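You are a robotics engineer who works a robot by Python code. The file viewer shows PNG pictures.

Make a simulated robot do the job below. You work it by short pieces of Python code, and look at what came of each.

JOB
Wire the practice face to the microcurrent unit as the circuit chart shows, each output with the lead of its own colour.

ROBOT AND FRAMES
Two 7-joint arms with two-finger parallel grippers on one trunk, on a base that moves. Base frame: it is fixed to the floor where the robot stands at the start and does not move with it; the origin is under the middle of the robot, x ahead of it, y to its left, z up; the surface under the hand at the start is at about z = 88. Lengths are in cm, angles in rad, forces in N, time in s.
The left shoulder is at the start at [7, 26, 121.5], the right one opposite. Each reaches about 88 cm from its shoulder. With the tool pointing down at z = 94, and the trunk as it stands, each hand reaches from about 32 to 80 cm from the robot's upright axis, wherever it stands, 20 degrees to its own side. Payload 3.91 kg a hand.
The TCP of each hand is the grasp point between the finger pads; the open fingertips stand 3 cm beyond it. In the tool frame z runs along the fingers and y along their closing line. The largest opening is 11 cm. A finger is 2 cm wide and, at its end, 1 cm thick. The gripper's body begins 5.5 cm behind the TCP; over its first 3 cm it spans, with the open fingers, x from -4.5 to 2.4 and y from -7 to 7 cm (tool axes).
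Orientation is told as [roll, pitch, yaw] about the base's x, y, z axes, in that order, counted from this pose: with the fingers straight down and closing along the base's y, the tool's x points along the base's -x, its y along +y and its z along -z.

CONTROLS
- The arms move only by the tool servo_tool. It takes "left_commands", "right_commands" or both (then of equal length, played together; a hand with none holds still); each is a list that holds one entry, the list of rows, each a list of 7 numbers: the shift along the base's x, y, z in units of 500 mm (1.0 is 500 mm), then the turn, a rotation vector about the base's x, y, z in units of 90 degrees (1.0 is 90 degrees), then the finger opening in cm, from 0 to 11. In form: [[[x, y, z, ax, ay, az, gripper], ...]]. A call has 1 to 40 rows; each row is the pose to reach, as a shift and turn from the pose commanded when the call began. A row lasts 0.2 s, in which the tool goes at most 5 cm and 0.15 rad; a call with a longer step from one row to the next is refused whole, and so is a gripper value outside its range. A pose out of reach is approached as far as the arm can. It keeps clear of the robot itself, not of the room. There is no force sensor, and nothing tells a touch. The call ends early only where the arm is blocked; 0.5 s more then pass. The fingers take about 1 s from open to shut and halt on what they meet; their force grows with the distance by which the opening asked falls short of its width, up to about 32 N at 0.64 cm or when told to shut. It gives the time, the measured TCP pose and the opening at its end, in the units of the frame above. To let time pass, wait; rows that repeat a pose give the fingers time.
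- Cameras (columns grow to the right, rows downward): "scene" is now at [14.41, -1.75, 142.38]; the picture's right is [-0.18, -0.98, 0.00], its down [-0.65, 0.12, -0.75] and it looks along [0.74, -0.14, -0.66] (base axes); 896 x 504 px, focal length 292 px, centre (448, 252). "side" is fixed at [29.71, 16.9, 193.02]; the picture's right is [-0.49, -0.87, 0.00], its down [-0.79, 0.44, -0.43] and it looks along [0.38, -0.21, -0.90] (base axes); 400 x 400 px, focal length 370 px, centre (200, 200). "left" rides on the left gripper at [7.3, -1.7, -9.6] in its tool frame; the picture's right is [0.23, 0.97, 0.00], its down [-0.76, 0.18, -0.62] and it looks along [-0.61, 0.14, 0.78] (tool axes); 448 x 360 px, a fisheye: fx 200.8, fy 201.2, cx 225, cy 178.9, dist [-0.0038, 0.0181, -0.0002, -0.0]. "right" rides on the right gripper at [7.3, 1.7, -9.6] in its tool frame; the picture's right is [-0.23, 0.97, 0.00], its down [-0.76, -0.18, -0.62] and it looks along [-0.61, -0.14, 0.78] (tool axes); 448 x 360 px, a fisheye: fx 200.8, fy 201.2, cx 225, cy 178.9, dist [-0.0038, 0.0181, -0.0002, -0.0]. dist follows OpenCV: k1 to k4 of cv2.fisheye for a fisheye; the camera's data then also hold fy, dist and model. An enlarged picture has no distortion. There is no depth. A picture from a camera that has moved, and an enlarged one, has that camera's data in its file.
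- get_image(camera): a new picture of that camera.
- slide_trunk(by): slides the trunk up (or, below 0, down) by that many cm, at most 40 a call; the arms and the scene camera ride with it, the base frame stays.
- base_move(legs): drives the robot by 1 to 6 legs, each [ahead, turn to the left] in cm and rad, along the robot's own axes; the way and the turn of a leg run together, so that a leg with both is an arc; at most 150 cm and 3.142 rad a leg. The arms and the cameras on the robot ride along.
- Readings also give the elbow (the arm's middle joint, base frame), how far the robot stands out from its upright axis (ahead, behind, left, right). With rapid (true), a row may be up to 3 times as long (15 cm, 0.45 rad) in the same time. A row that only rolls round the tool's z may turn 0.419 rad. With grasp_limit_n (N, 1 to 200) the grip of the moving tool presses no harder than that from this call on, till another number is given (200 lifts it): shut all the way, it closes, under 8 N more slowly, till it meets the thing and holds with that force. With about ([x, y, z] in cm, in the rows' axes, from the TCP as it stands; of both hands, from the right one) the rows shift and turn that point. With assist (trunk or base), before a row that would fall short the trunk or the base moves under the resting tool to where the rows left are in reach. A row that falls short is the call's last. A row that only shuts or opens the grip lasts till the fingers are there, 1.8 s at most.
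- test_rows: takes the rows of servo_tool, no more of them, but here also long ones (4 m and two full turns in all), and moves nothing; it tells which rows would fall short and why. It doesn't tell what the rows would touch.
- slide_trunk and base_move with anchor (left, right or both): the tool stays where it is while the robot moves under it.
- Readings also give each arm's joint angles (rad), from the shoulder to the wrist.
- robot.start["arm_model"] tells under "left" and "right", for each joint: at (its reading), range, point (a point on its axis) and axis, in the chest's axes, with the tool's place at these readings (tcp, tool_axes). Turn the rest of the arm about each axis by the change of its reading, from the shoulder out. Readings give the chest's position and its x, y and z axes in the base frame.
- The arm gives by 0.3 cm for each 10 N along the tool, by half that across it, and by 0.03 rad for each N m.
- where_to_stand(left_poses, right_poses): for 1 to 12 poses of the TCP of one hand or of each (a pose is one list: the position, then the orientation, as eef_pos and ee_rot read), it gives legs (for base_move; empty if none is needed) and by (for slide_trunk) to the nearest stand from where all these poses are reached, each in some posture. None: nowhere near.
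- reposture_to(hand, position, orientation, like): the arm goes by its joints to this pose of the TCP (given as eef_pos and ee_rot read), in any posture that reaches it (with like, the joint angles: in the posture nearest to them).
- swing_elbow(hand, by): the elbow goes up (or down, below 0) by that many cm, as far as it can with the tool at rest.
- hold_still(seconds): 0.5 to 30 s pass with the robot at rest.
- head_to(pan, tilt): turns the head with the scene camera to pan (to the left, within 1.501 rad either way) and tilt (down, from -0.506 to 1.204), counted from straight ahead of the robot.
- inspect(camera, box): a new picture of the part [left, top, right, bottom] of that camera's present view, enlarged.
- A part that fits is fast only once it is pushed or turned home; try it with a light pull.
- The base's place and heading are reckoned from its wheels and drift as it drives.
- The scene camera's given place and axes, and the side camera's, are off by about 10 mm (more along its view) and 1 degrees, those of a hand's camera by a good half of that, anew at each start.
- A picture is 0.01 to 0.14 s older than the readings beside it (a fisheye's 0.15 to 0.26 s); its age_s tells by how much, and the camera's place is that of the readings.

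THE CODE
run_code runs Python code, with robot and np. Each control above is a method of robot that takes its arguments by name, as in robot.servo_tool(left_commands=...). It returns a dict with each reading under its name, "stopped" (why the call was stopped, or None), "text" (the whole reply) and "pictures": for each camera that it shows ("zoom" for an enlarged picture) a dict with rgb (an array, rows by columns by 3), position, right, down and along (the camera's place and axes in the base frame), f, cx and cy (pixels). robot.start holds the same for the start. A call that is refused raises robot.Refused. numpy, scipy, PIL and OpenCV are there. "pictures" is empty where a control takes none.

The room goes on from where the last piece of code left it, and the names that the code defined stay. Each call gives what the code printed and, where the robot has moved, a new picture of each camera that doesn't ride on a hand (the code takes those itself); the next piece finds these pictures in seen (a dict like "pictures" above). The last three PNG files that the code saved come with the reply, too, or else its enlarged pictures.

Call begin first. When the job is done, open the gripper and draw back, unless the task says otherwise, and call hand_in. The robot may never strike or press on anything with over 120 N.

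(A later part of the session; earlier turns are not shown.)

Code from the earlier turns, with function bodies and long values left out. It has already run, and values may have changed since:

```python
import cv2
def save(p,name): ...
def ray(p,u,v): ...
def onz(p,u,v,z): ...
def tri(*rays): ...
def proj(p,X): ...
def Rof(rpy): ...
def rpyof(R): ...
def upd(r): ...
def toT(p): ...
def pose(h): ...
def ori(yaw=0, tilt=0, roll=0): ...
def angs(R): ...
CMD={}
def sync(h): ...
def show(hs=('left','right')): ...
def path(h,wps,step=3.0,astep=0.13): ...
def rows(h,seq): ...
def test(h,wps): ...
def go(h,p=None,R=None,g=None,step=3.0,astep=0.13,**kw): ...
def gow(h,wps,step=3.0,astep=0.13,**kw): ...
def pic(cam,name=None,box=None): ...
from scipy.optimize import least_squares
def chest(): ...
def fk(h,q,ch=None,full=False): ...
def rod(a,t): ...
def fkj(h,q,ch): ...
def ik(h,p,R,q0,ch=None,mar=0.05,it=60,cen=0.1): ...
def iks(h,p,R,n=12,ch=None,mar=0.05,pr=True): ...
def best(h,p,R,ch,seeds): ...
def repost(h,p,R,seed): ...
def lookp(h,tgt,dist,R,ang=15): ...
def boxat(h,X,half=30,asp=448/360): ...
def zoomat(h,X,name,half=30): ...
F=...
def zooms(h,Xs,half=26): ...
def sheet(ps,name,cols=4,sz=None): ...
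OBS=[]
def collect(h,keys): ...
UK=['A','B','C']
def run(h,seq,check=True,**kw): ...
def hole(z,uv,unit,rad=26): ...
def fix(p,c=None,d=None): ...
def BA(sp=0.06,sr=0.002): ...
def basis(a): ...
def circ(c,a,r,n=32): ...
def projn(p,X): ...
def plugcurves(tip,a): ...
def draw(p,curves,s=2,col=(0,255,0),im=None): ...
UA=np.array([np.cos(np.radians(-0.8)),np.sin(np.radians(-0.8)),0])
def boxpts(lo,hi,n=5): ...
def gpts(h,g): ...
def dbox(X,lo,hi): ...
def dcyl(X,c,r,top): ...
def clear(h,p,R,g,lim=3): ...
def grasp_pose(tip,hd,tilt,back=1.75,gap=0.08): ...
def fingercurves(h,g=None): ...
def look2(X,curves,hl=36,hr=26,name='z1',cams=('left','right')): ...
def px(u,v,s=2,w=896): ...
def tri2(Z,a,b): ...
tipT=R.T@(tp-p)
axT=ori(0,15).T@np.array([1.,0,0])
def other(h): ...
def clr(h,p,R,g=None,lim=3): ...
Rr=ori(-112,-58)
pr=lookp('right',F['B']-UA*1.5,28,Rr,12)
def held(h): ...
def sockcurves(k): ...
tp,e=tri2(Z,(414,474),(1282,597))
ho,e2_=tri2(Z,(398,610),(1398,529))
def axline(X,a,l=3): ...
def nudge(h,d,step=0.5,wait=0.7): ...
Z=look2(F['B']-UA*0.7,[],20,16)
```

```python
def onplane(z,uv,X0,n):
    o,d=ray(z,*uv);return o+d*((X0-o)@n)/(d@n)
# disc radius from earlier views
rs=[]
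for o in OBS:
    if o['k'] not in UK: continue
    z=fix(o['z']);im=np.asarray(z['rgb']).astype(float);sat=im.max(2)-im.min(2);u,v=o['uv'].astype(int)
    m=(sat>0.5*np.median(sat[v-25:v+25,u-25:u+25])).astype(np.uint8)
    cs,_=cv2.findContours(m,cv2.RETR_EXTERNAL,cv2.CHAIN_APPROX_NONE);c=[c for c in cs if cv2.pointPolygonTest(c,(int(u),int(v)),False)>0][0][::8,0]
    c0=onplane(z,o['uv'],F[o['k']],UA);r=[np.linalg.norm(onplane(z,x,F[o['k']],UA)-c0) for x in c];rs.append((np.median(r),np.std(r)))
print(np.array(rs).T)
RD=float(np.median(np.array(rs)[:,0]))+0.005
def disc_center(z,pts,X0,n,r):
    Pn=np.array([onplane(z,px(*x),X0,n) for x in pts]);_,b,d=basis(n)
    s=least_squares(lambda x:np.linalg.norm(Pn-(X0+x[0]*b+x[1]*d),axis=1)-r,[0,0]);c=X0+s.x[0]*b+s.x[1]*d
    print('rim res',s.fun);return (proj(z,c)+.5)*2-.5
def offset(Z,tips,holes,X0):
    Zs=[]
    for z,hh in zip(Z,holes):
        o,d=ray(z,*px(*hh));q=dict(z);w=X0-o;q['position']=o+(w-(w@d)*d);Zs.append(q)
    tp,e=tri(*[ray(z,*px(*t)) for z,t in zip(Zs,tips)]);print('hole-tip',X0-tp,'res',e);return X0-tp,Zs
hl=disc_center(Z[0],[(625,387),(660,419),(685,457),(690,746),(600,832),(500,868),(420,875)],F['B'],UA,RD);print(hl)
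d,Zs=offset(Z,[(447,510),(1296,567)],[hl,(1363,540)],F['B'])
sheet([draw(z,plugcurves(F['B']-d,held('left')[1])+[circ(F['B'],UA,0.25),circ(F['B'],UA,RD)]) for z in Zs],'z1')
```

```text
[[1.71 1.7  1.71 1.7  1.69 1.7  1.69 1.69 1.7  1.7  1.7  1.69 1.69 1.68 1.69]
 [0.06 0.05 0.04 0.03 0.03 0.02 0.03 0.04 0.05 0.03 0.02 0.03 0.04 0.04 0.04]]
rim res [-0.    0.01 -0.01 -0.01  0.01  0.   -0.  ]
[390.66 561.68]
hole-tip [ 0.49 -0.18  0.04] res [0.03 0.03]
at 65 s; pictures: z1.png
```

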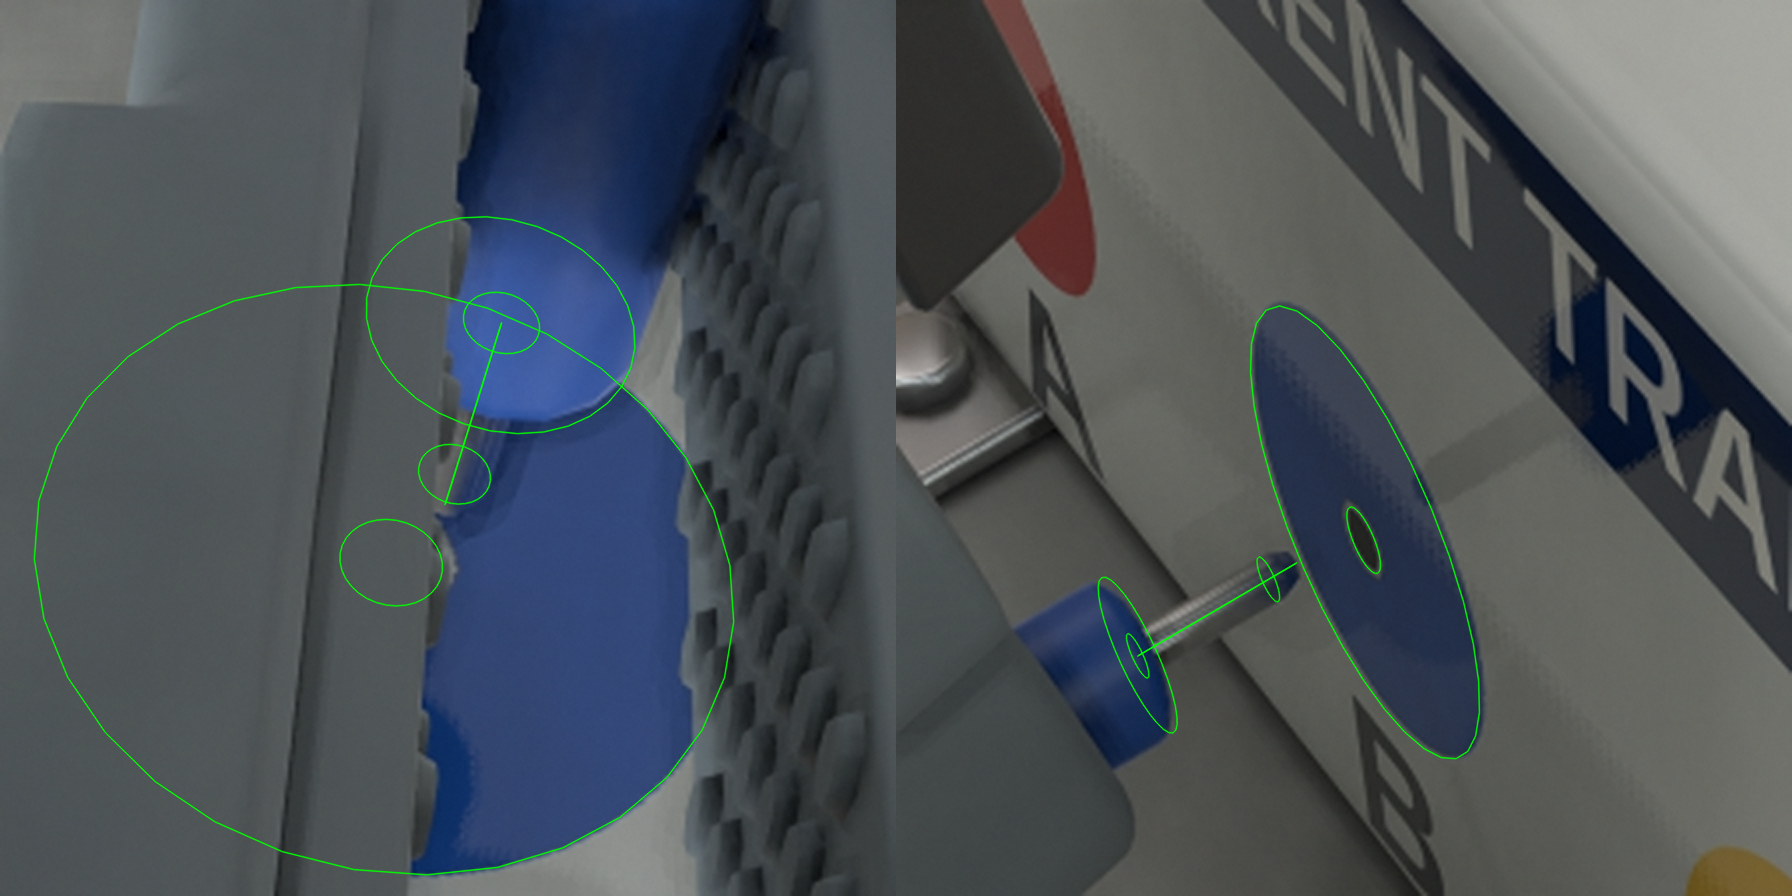

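```python
UB=np.array([-UA[1],UA[0],0]);UZ=np.array([0,0,1.])
ee=[]
for o in OBS:
    if o['k'] not in UK: continue
    z=fix(o['z']);im=np.asarray(z['rgb']).astype(float);sat=im.max(2)-im.min(2);u,v=o['uv'].astype(int)
    m=(sat>0.5*np.median(sat[v-25:v+25,u-25:u+25])).astype(np.uint8)
    cs,_=cv2.findContours(m,cv2.RETR_EXTERNAL,cv2.CHAIN_APPROX_NONE);c=[c for c in cs if cv2.pointPolygonTest(c,(int(u),int(v)),False)>0][0][::4,0]
    c0=onplane(z,o['uv'],F[o['k']],UA);Q=np.array([onplane(z,x,F[o['k']],UA)-c0 for x in c])@np.c_[UB,UZ]
    s=least_squares(lambda x:np.linalg.norm((Q-x[:2])/x[2:],axis=1)-1,[0,0,1.7,1.7],loss='soft_l1',f_scale=0.01);ee.append(s.x)
print(np.array(ee).T);EL=np.median(ee,0);EL[2:]+=0.01;print(np.round(EL,3).tolist())
def disc_center(z,pts,X0):
    Q=np.array([onplane(z,px(*x),X0,UA)-X0 for x in pts])@np.c_[UB,UZ]
    s=least_squares(lambda x:np.linalg.norm((Q-x-EL[:2])/EL[2:],axis=1)-1,[0,0]);c=X0+s.x[0]*UB+s.x[1]*UZ
    print('rim res',s.fun*1.7);return (proj(z,c)+.5)*2-.5
hl=disc_center(Z[0],[(625,387),(660,419),(685,457),(690,746),(600,832),(500,868),(420,875)],F['B']);print(hl)
d,Zs=offset(Z,[(447,510),(1296,567)],[hl,(1363,540)],F['B'])
```

```text
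[[-0.06 -0.05 -0.02 -0.03 -0.02 -0.    0.01  0.02  0.05 -0.02 -0.    0.02 -0.01  0.    0.02]
 [ 0.05  0.05  0.05  0.03  0.03  0.03  0.04  0.05  0.05  0.03  0.03  0.04  0.05  0.05  0.05]
 [ 1.69  1.68  1.7   1.69  1.69  1.7   1.69  1.68  1.69  1.7   1.69  1.69  1.69  1.68  1.69]
 [ 1.69  1.68  1.69  1.7   1.69  1.7   1.7   1.69  1.69  1.7   1.7   1.69  1.69  1.69  1.69]]
[-0.004, 0.045, 1.7, 1.702]
rim res [-0.    0.01 -0.01 -0.01  0.01  0.   -0.  ]
[392.19 553.99]
hole-tip [ 0.49 -0.17  0.  ] res [0.05 0.05]
at 65 s; pictures: none, as the robot has not moved
```

```python
nudge('left',UA*0.2+[0,-0.13,0.02])
Z=look2(F['B']-UA*0.7,[],20,16)
```

```text
left [72.97  2.57 94.74] [-0.92 15.24 -0.11] w 1.08 err [ 0.02 -0.04 -0.03] [-0.11 -0.24 -0.15] q [ 1.57 -0.11 -1.94  0.87 -1.14  0.01  2.58] elb [ 50.21  19.04 126.44]
t 66.7 chest z 127.31 stopped None
at 67 s; pictures: scene, side, z1.png
```

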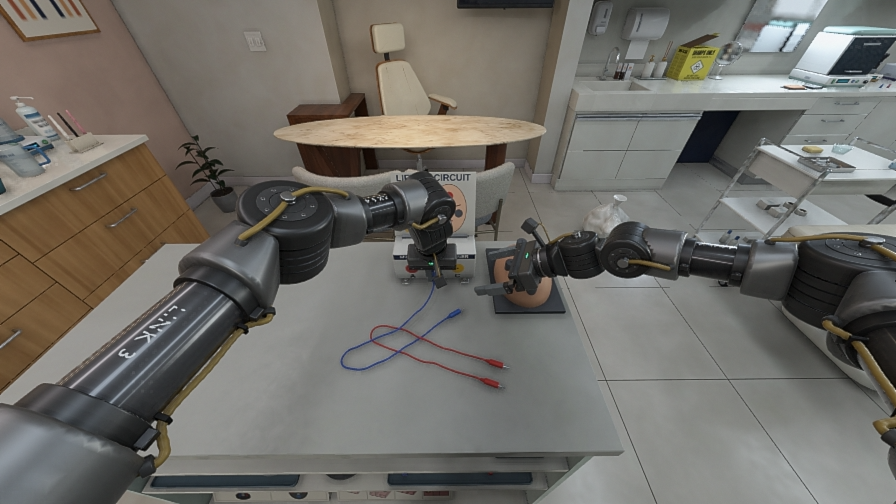

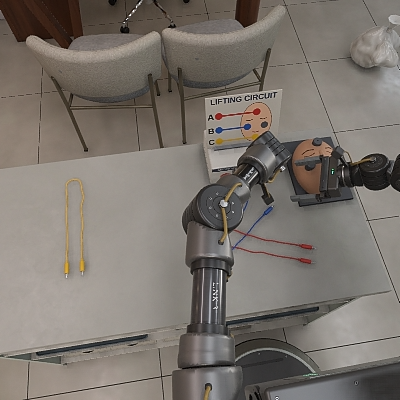

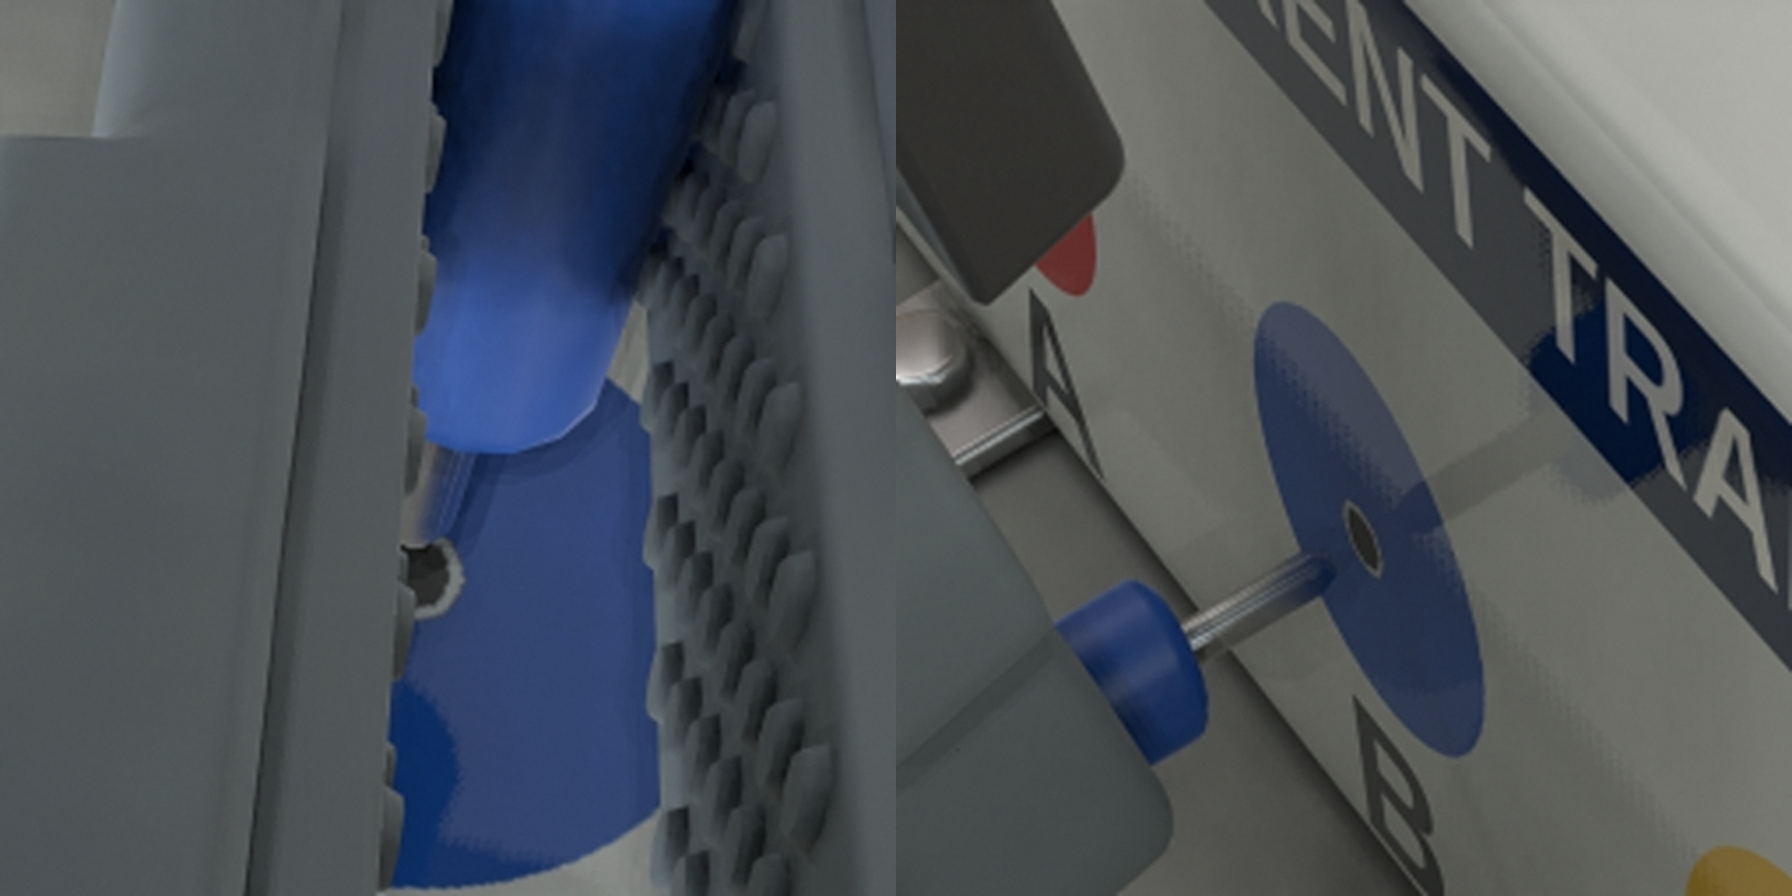

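```python
d,Zs=offset(Z,[(414,542),(1334,569)],[(408,572),(1363,540)],F['B'])
lat=d-UA*(d@UA);print(lat)
nudge('left',lat*0.8,wait=0)
nudge('left',UA*0.9,step=0.15)
Z=look2(F['B']-UA*0.7,[],20,16)
```

```text
hole-tip [0.28 0.03 0.02] res [0.04 0.04]
[0.   0.04 0.02]
left [72.97  2.57 94.74] [-0.92 15.24 -0.11] w 1.08 err [ 0.02 -0.07 -0.05] [-0.11 -0.24 -0.15] q [ 1.57 -0.11 -1.94  0.87 -1.14  0.01  2.58] elb [ 50.21  19.04 126.44]
t 66.9 chest z 127.31 stopped None
left [73.62  2.62 94.74] [-1.03 15.24 -0.06] w 1.08 err [-0.23 -0.01 -0.05] [-0.06 -0.24 -0.25] q [ 1.57 -0.13 -1.95  0.8  -1.13  0.04  2.54] elb [ 49.89  18.49 126.02]
t 69.1 chest z 127.28 stopped None
at 69 s; pictures: scene, side, z1.png
```

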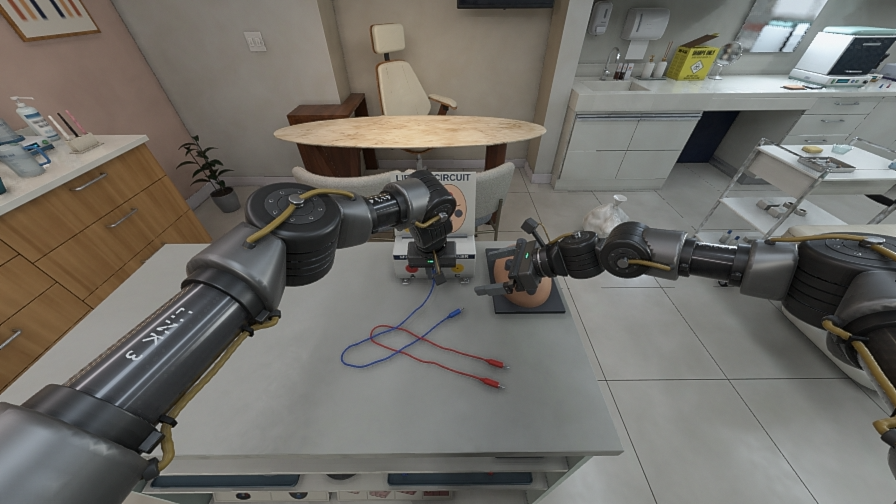

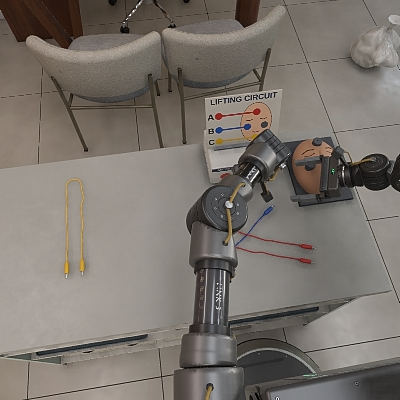

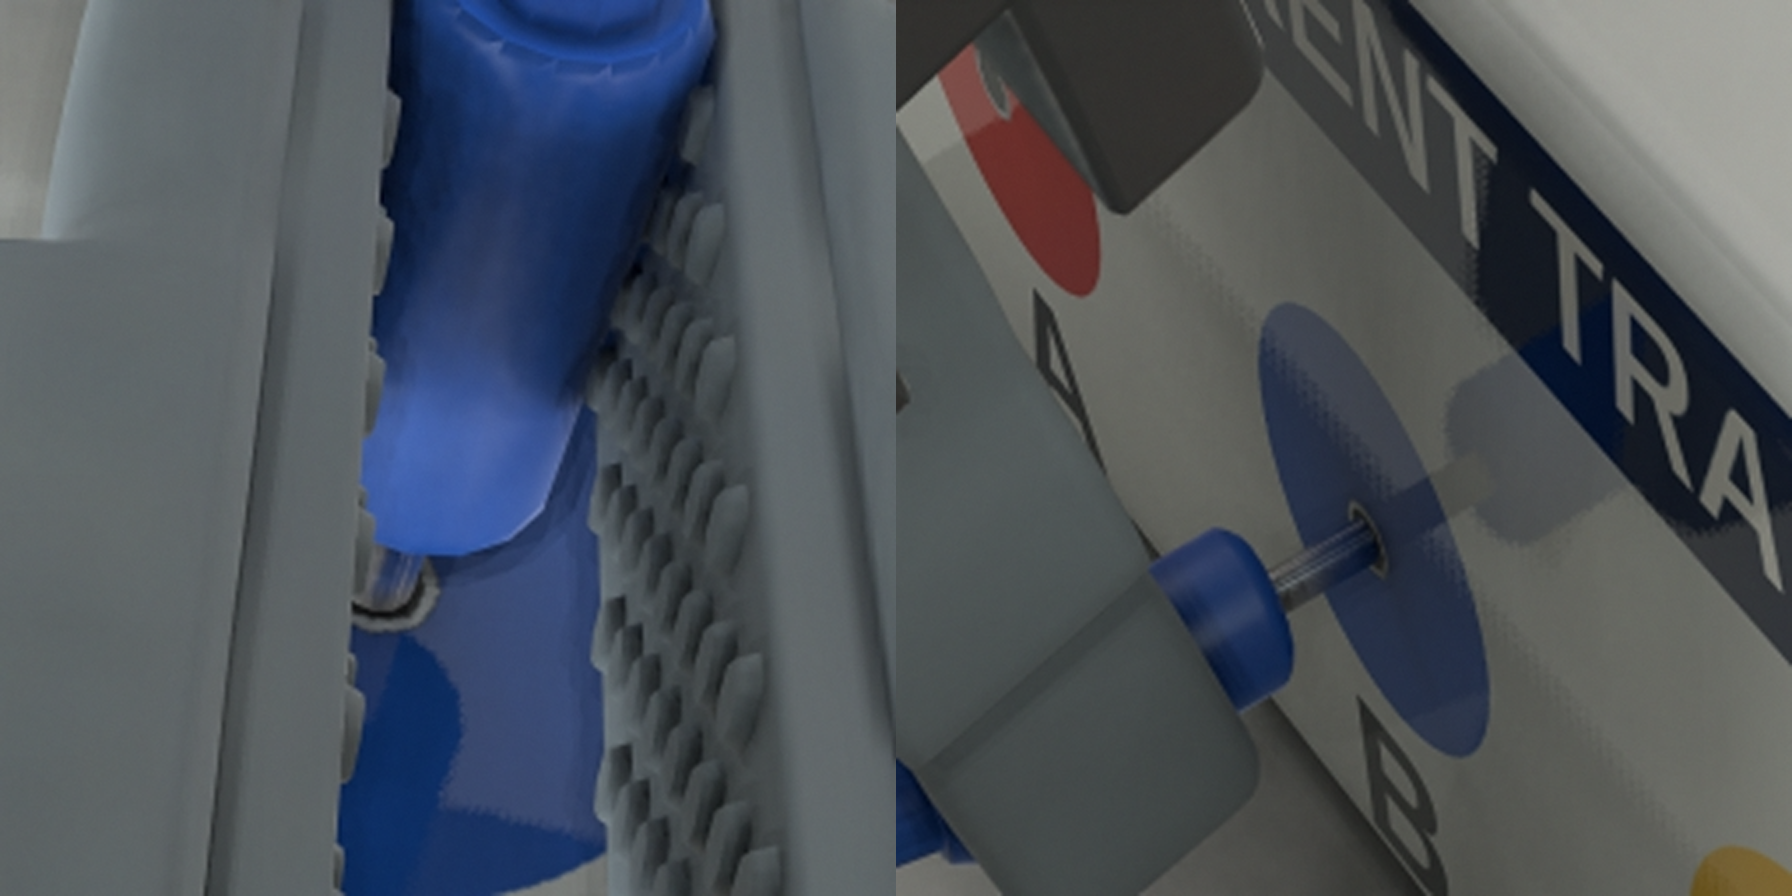

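```python
nudge('left',UA*0.95,step=0.15)
Z=look2(F['B']-UA*0.9,[],26,16)
```

```text
left [74.53  2.62 94.86] [-1.03 14.67 -0.23] w 1.08 err [-0.27  0.01  0.07] [-0.22  0.34 -0.29] q [ 1.56 -0.17 -1.98  0.68 -1.13  0.1   2.48] elb [ 49.77  17.01 125.81]
t 71.7 chest z 127.32 stopped None
at 72 s; pictures: scene, side, z1.png
```

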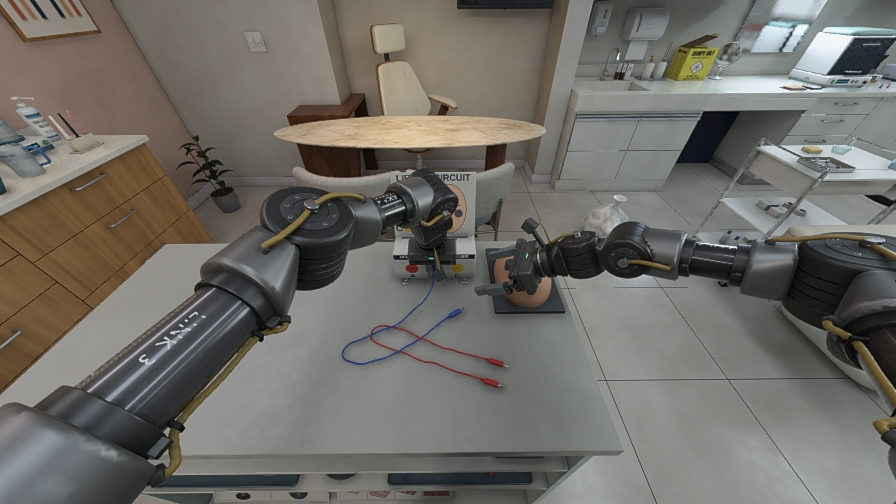

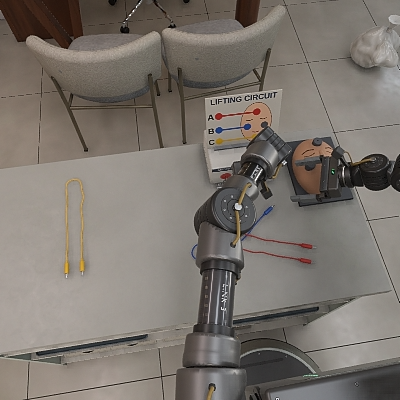

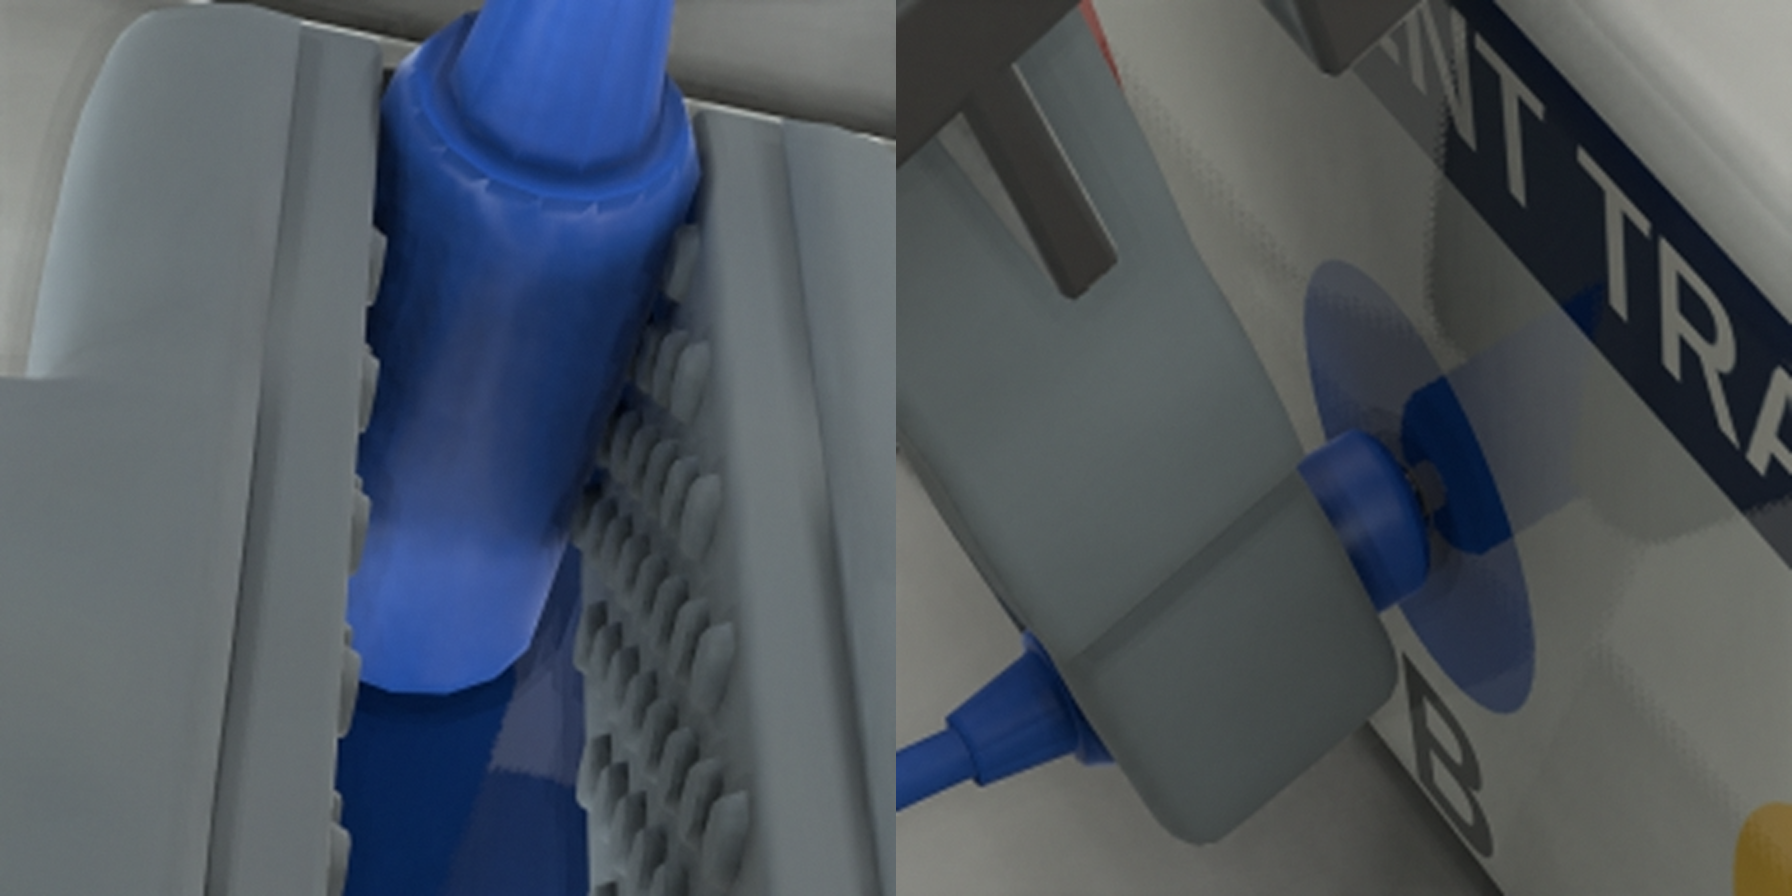

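```python
def samebox(h,X,half=17):
    p=pic(h);u,v=proj(p,X);return [u-half,v-half,u+half,v+half]
bx=samebox('right',F['B']-UA*0.9)
def big(z,s=2): return cv2.resize(np.asarray(z['rgb']).astype(np.uint8),None,fx=s,fy=s,interpolation=cv2.INTER_CUBIC)
za=pic('right',None,bx)
nudge('left',UA*0.25,step=0.1)
zb=pic('right',None,bx)
sheet([big(za),big(zb)],'z1')
```

```text
left [74.7   2.56 94.86] [-0.97 14.55 -0.  ] w 1.08 err [-0.35 -0.05  0.07] [ 0.01  0.45 -0.17] q [ 1.55 -0.18 -1.99  0.65 -1.13  0.12  2.47] elb [ 49.38  16.27 125.53]
t 73.2 chest z 127.32 stopped None
at 73 s; pictures: scene, side, z1.png
```

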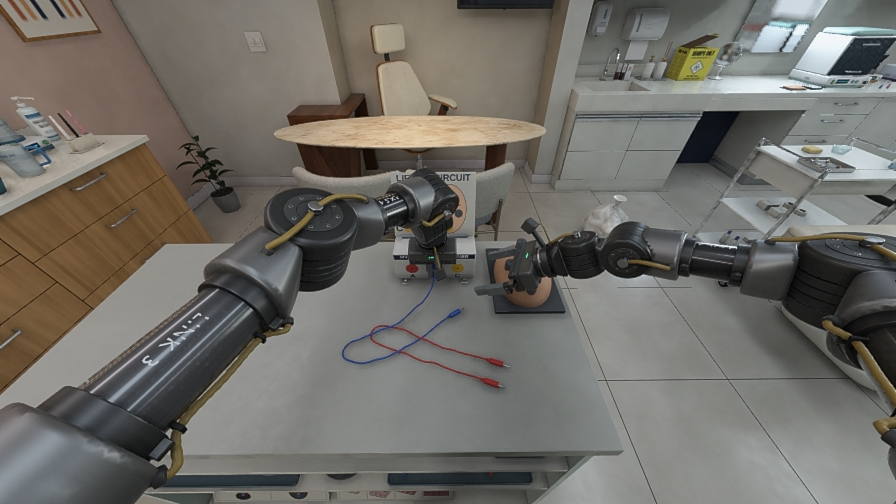

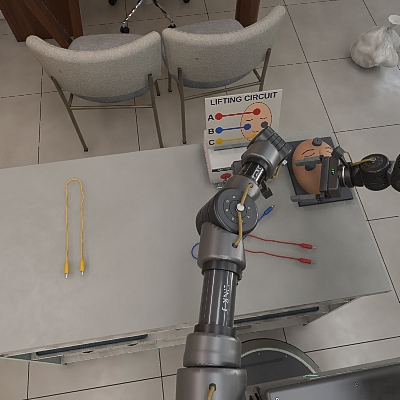

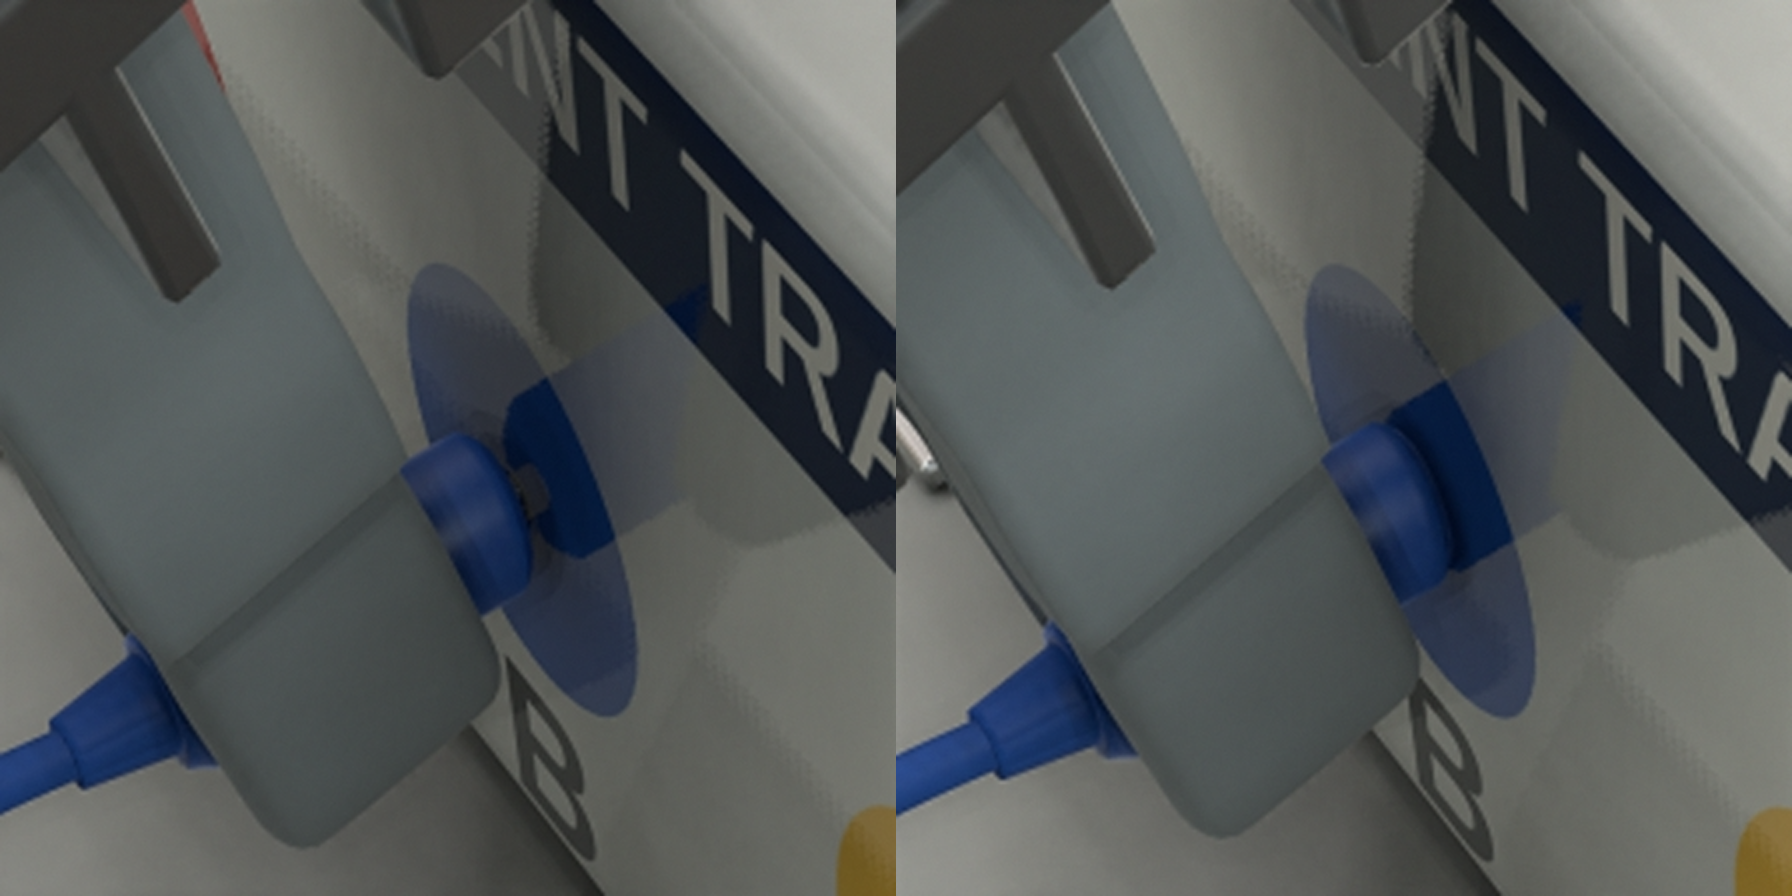

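```python
nudge('left',UA*0.15,step=0.1)
zc=pic('right',None,bx)
nudge('left',-UA*0.42,step=0.1)
zd=pic('right',None,bx)
sheet([big(zc),big(zd)],'z1')
```

```text
left [74.7   2.55 94.86] [-0.97 14.44  0.11] w 1.08 err [-0.5  -0.06  0.07] [ 0.12  0.56 -0.14] q [ 1.55 -0.19 -1.99  0.64 -1.13  0.12  2.47] elb [ 49.36  16.16 125.61]
t 74.5 chest z 127.31 stopped None
left [74.69  2.57 94.84] [-1.09 15.01 -0.06] w 1.08 err [-0.09 -0.05  0.05] [-0.06 -0.01 -0.3 ] q [ 1.56 -0.17 -1.97  0.69 -1.13  0.09  2.49] elb [ 49.8   17.07 125.82]
t 76.4 chest z 127.31 stopped None
at 76 s; pictures: scene, side, z1.png
```

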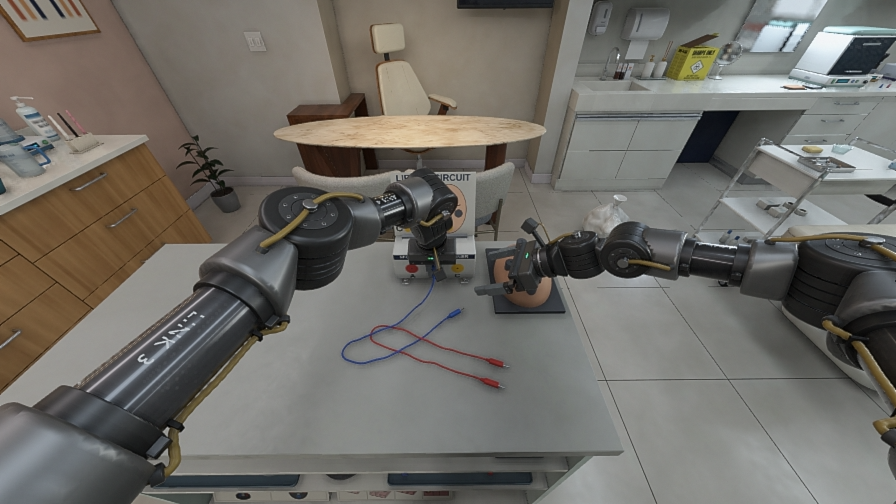

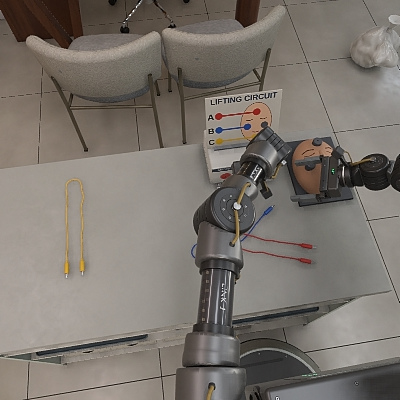

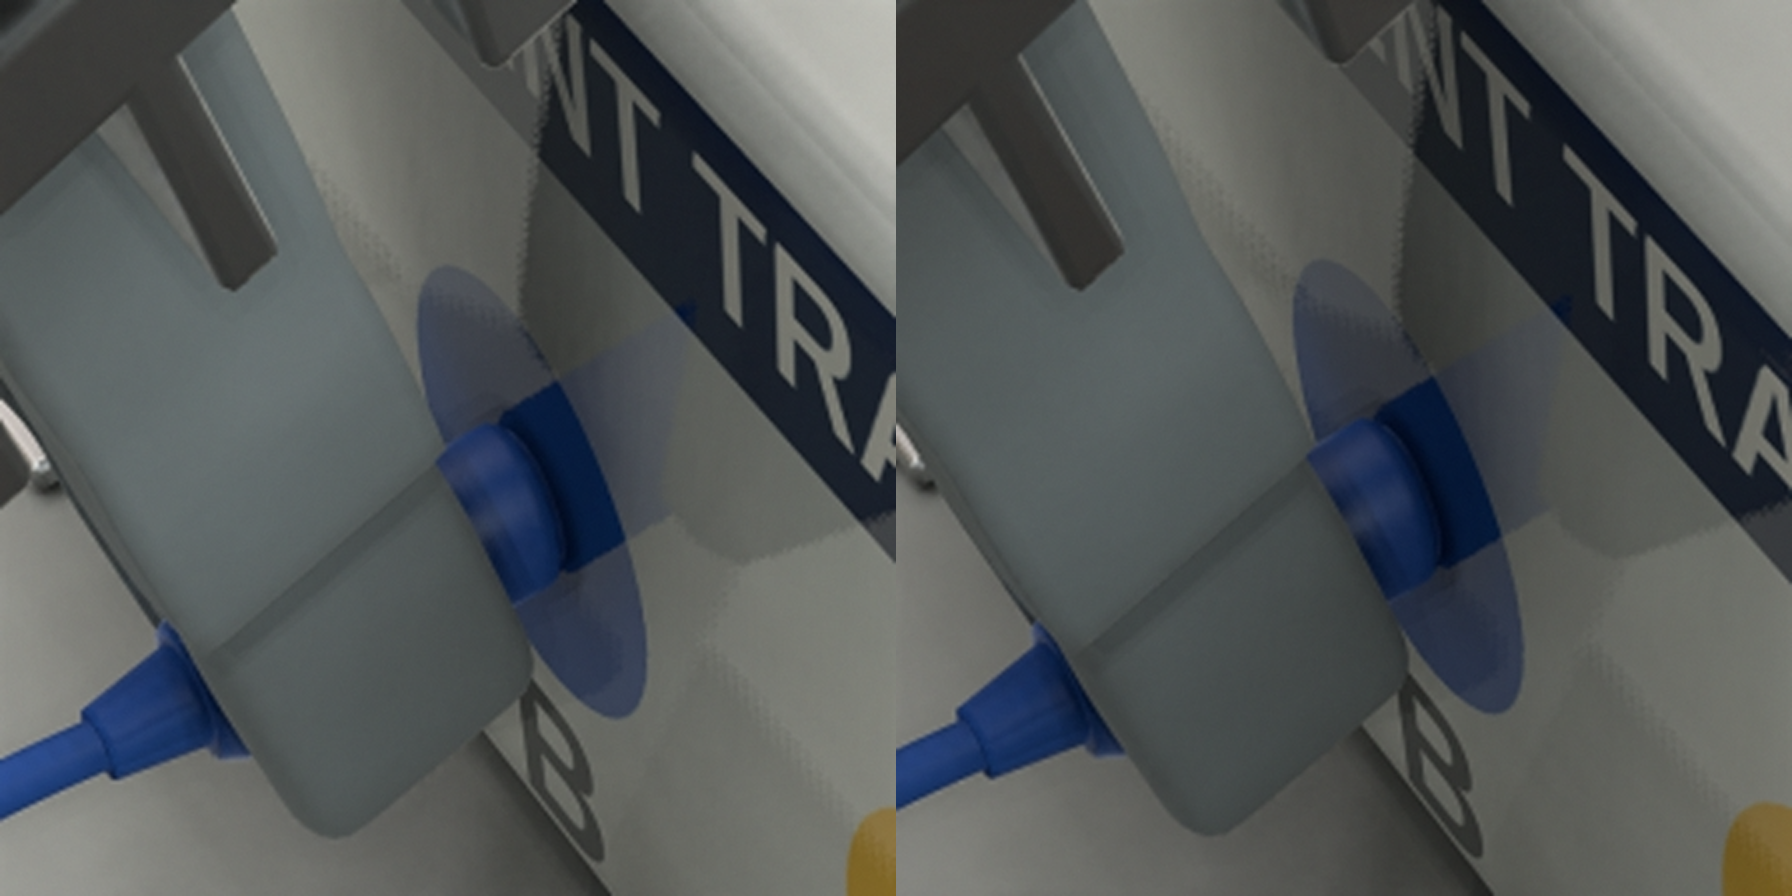

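```python
nudge('left',-UA*0.17,step=0.1)
za=pic('right',None,bx)
nudge('left',UA*0.45,step=0.1,wait=0.5)
nudge('left',-UA*0.3,step=0.1,wait=0.5)
go('left',g=2.6)
p,R=CMD['left'];go('left',p+[-0.5,0,2.0],step=0.7);go('left',p+[-3,0,7],step=1.5);upd(robot.hold_still(seconds=0.8))
zb=pic('right',None,bx)
sheet([big(za),big(zb)],'z1');show()
```

```text
left [74.68  2.56 94.82] [-0.8  15.3  -0.11] w 1.08 err [ 0.07 -0.06  0.03] [-0.11 -0.3  -0.03] q [ 1.56 -0.16 -1.97  0.7  -1.13  0.08  2.5 ] elb [ 49.73  16.85 125.64]
t 77.5 chest z 127.31 stopped None
left [74.71  2.56 94.86] [-0.97 14.67  0.06] w 1.08 err [-0.35 -0.05  0.07] [ 0.06  0.33 -0.16] q [ 1.55 -0.19 -1.98  0.65 -1.14  0.12  2.47] elb [ 49.16  16.41 125.57]
t 79.2 chest z 127.29 stopped None
left [74.69  2.56 94.84] [-0.92 14.84 -0.06] w 1.08 err [-0.07 -0.06  0.05] [-0.05  0.16 -0.13] q [ 1.55 -0.17 -1.97  0.68 -1.13  0.09  2.48] elb [ 49.5   17.04 125.51]
t 80.8 chest z 127.35 stopped None
left [ 71.59   2.7  101.7 ] [-0.97 15.01 -0.06] w 2.6 err [-0.17  0.09 -0.09] [-0.06 -0.01 -0.19] q [ 1.69 -0.06 -1.86  1.02 -1.25  0.03  2.65] elb [ 50.15  20.85 131.25]
right [ 67.84 -11.69 100.38] [-111.9   -57.75    0.  ] w 11.0 err [-0.1  -0.14 -0.05] [-0.23  0.09  0.1 ] q [ 1.44  0.7  -1.81  1.63 -0.28  0.16 -1.82] elb [ 43.27 -48.28 122.57]
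t 84.5 chest z 127.49 stopped None
at 85 s; pictures: scene, side, z1.png
```

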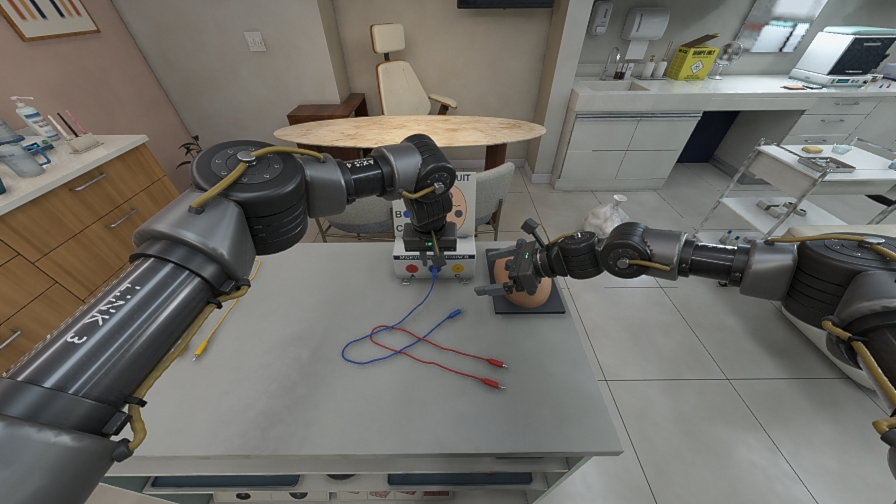

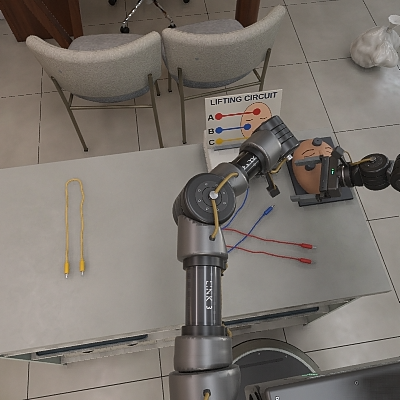

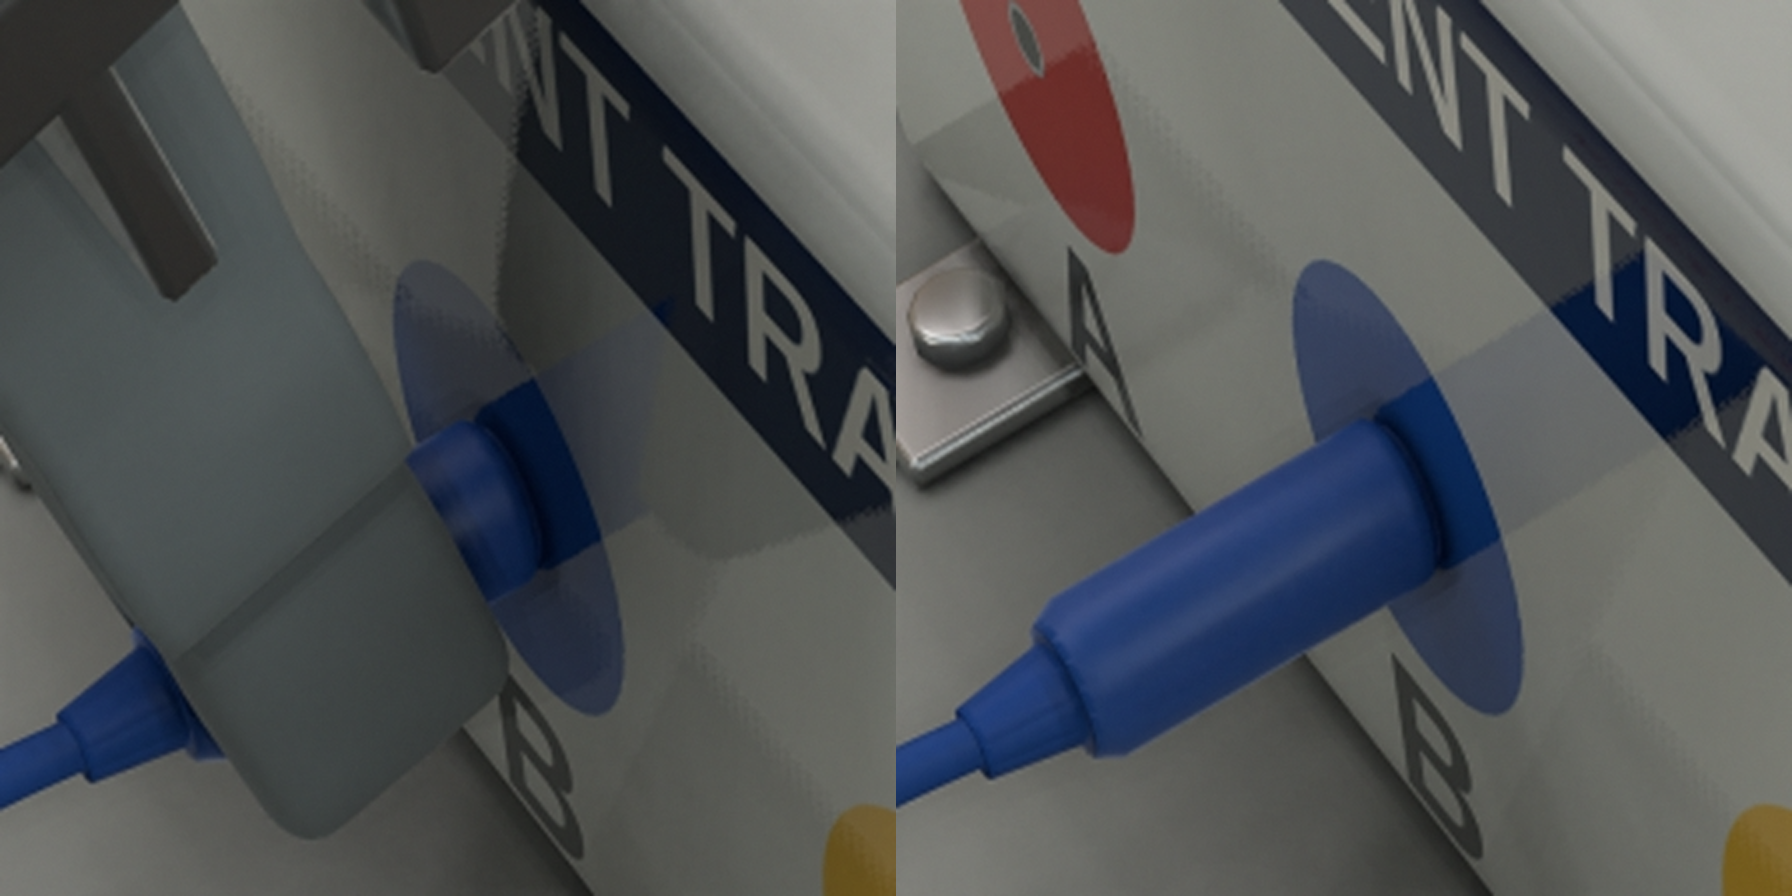

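```python
gow('right',[(CMD['right'][0]+[-3,-6,10],None),([60,-34,114],ori(-110,-30))]);show(['right'])
pg,Rg=grasp_pose([46.7,-12.5,88.6],-108,15);print(pg)
gow('left',[([62,4,108],ori(-30,15)),(pg+[0,0,12],Rg,4),(pg+[0,0,6],Rg,4)]);upd(robot.hold_still(seconds=0.7));show(['left'])
z=zooms('left',[[49,-9.5,88.6]],55)[0];save(z,'z1.png')
```

```text
right [ 60.06 -33.92 114.02] [-110.01  -30.25   -0.23] w 11.0 err [0.06 0.08 0.02] [0.3  0.1  0.11] q [ 1.99  1.03 -1.88  1.77 -1.08  0.45 -1.93] elb [ 33.54 -56.94 136.16]
t 87.3 chest z 128.17 stopped None
[47.91 -8.77 91.18]
left [47.91 -8.8  97.13] [-107.89   14.9     0.17] w 4.02 err [ 0.   -0.04 -0.05] [ 0.05 -0.19  0.16] q [ 1.68 -0.09 -1.92  1.69 -0.94  0.09  1.48] elb [ 50.11  19.93 131.22]
t 92.0 chest z 128.14 stopped None
at 92 s; pictures: scene, side, z1.png
```

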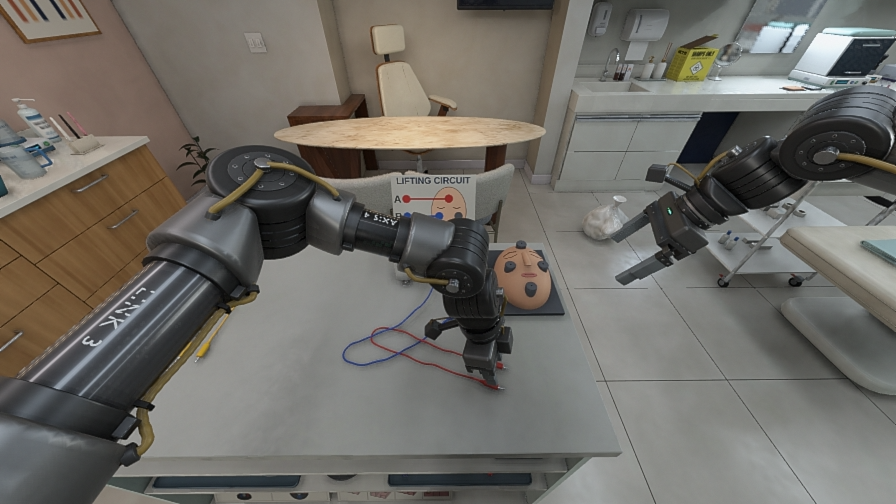

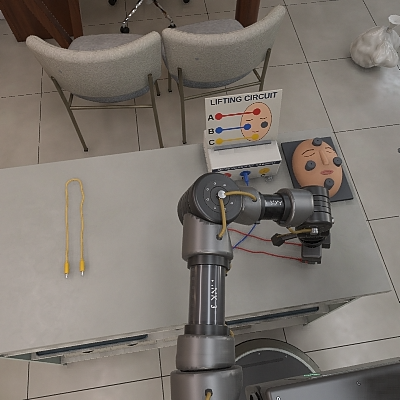

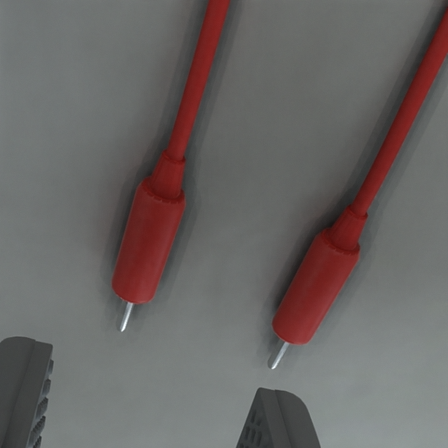

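```python
from scipy import ndimage as ndi
def cmask(z,col):
    im=np.asarray(z['rgb']).astype(float);r,g,b=im[...,0],im[...,1],im[...,2];s=r+g+b+20
    v={'red':(r-g)/s,'blue':(b-r)/s,'yellow':(r+g-2*b)/2/s}[col];v=ndi.gaussian_filter(v,0.7)
    return v>0.45*np.percentile(v,99.3)
def bodypts(tip,a):
    f=tip-a*1.4;b=f-a*3.0
    return np.vstack([circ(f,a,0.52),circ(f-a*0.1,a,0.6),circ(b+a*0.15,a,0.6),circ(b,a,0.48)])
def hullpts(z,tip,a,n=80):
    uv=projn(z,bodypts(tip,a));H=cv2.convexHull(uv.astype(np.float32),returnPoints=False)[:,0];c=uv[np.r_[H,H[0]]]
    c0=projn(z,[tip])[0];k=np.argmin(np.linalg.norm(c[:-1]-c0,axis=1));c=np.vstack([c[k:-1],c[:k+1]])
    s=np.r_[0,np.cumsum(np.linalg.norm(np.diff(c,axis=0),axis=1))];t=np.linspace(0,s[-1],n,endpoint=False)
    return np.c_[np.interp(t,s,c[:,0]),np.interp(t,s,c[:,1])]
def hv(hd): return np.array([np.cos(np.radians(hd)),np.sin(np.radians(hd)),0])
def fitflat(z,col,tip,hd,zz=88.6):
    z=fix(z);m=cmask(z,col);sdf=ndi.distance_transform_edt(~m)-ndi.distance_transform_edt(m);sdf-=0.5*np.sign(sdf)
    def f(x):
        a=hv(x[2]*20);p=hullpts(z,np.array([x[0],x[1],zz])+a*2.9,a);return ndi.map_coordinates(sdf,[p[:,1],p[:,0]],order=1,mode='nearest')
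    c=np.array(tip)-hv(hd)*2.9;x=[c[0],c[1],hd/20]
    for fs in(6,1.0): s=least_squares(f,x,loss='cauchy',f_scale=fs,diff_step=None,x_scale=0.1);x=s.x
    a=hv(x[2]*20);t=np.array([x[0],x[1],zz])+a*2.9;print('tip',t,'hd %.1f'%(x[2]*20),'med res %.2f'%np.median(np.abs(s.fun)));return t,x[2]*20
def guess(z,tp,be):
    z=fix(z);t=onz(z,*tp,88.6);e=onz(z,*be,88.6);d=t-e;print('len %.2f'%np.linalg.norm(d));return t,np.degrees(np.arctan2(d[1],d[0]))
t2_,h2_=fitflat(z,'red',*guess(z,(122,331),(175,157)))
t1_,h1_=fitflat(z,'red',*guess(z,(271,368),(359,209)))
im0=draw(z,plugcurves(t2_,hv(h2_))+plugcurves(t1_,hv(h1_)))
pg,Rg=grasp_pose(t2_,h2_,15);print(pg)
gow('left',[(pg+[0,0,3],Rg,3.0),(pg+[0,0,0.8],Rg,3.0)],step=1.5);upd(robot.hold_still(seconds=0.6));show(['left'])
z=zooms('left',[t2_-hv(h2_)*2.5],45)[0];t3,h3=fitflat(z,'red',t2_,h2_)
sheet([im0,draw(z,plugcurves(t3,hv(h3))+fingercurves('left'))],'z1')
```

```text
len 5.19
tip [ 46.28 -11.92  88.6 ] hd -111.3 med res 0.30
len 5.27
tip [ 50.65 -13.53  88.6 ] hd -110.6 med res 0.24
[47.71 -8.26 91.18]
left [47.63 -8.28 91.88] [-111.33   14.95    0.06] w 3.0 err [-0.08 -0.02 -0.1 ] [ 0.02 -0.07 -0.01] q [ 1.6  -0.1  -2.    1.64 -0.88  0.05  1.37] elb [ 50.2   19.11 127.63]
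t 94.0 chest z 127.92 stopped None
tip [ 46.43 -11.87  88.6 ] hd -111.3 med res 0.69
at 94 s; pictures: scene, side, z1.png
```

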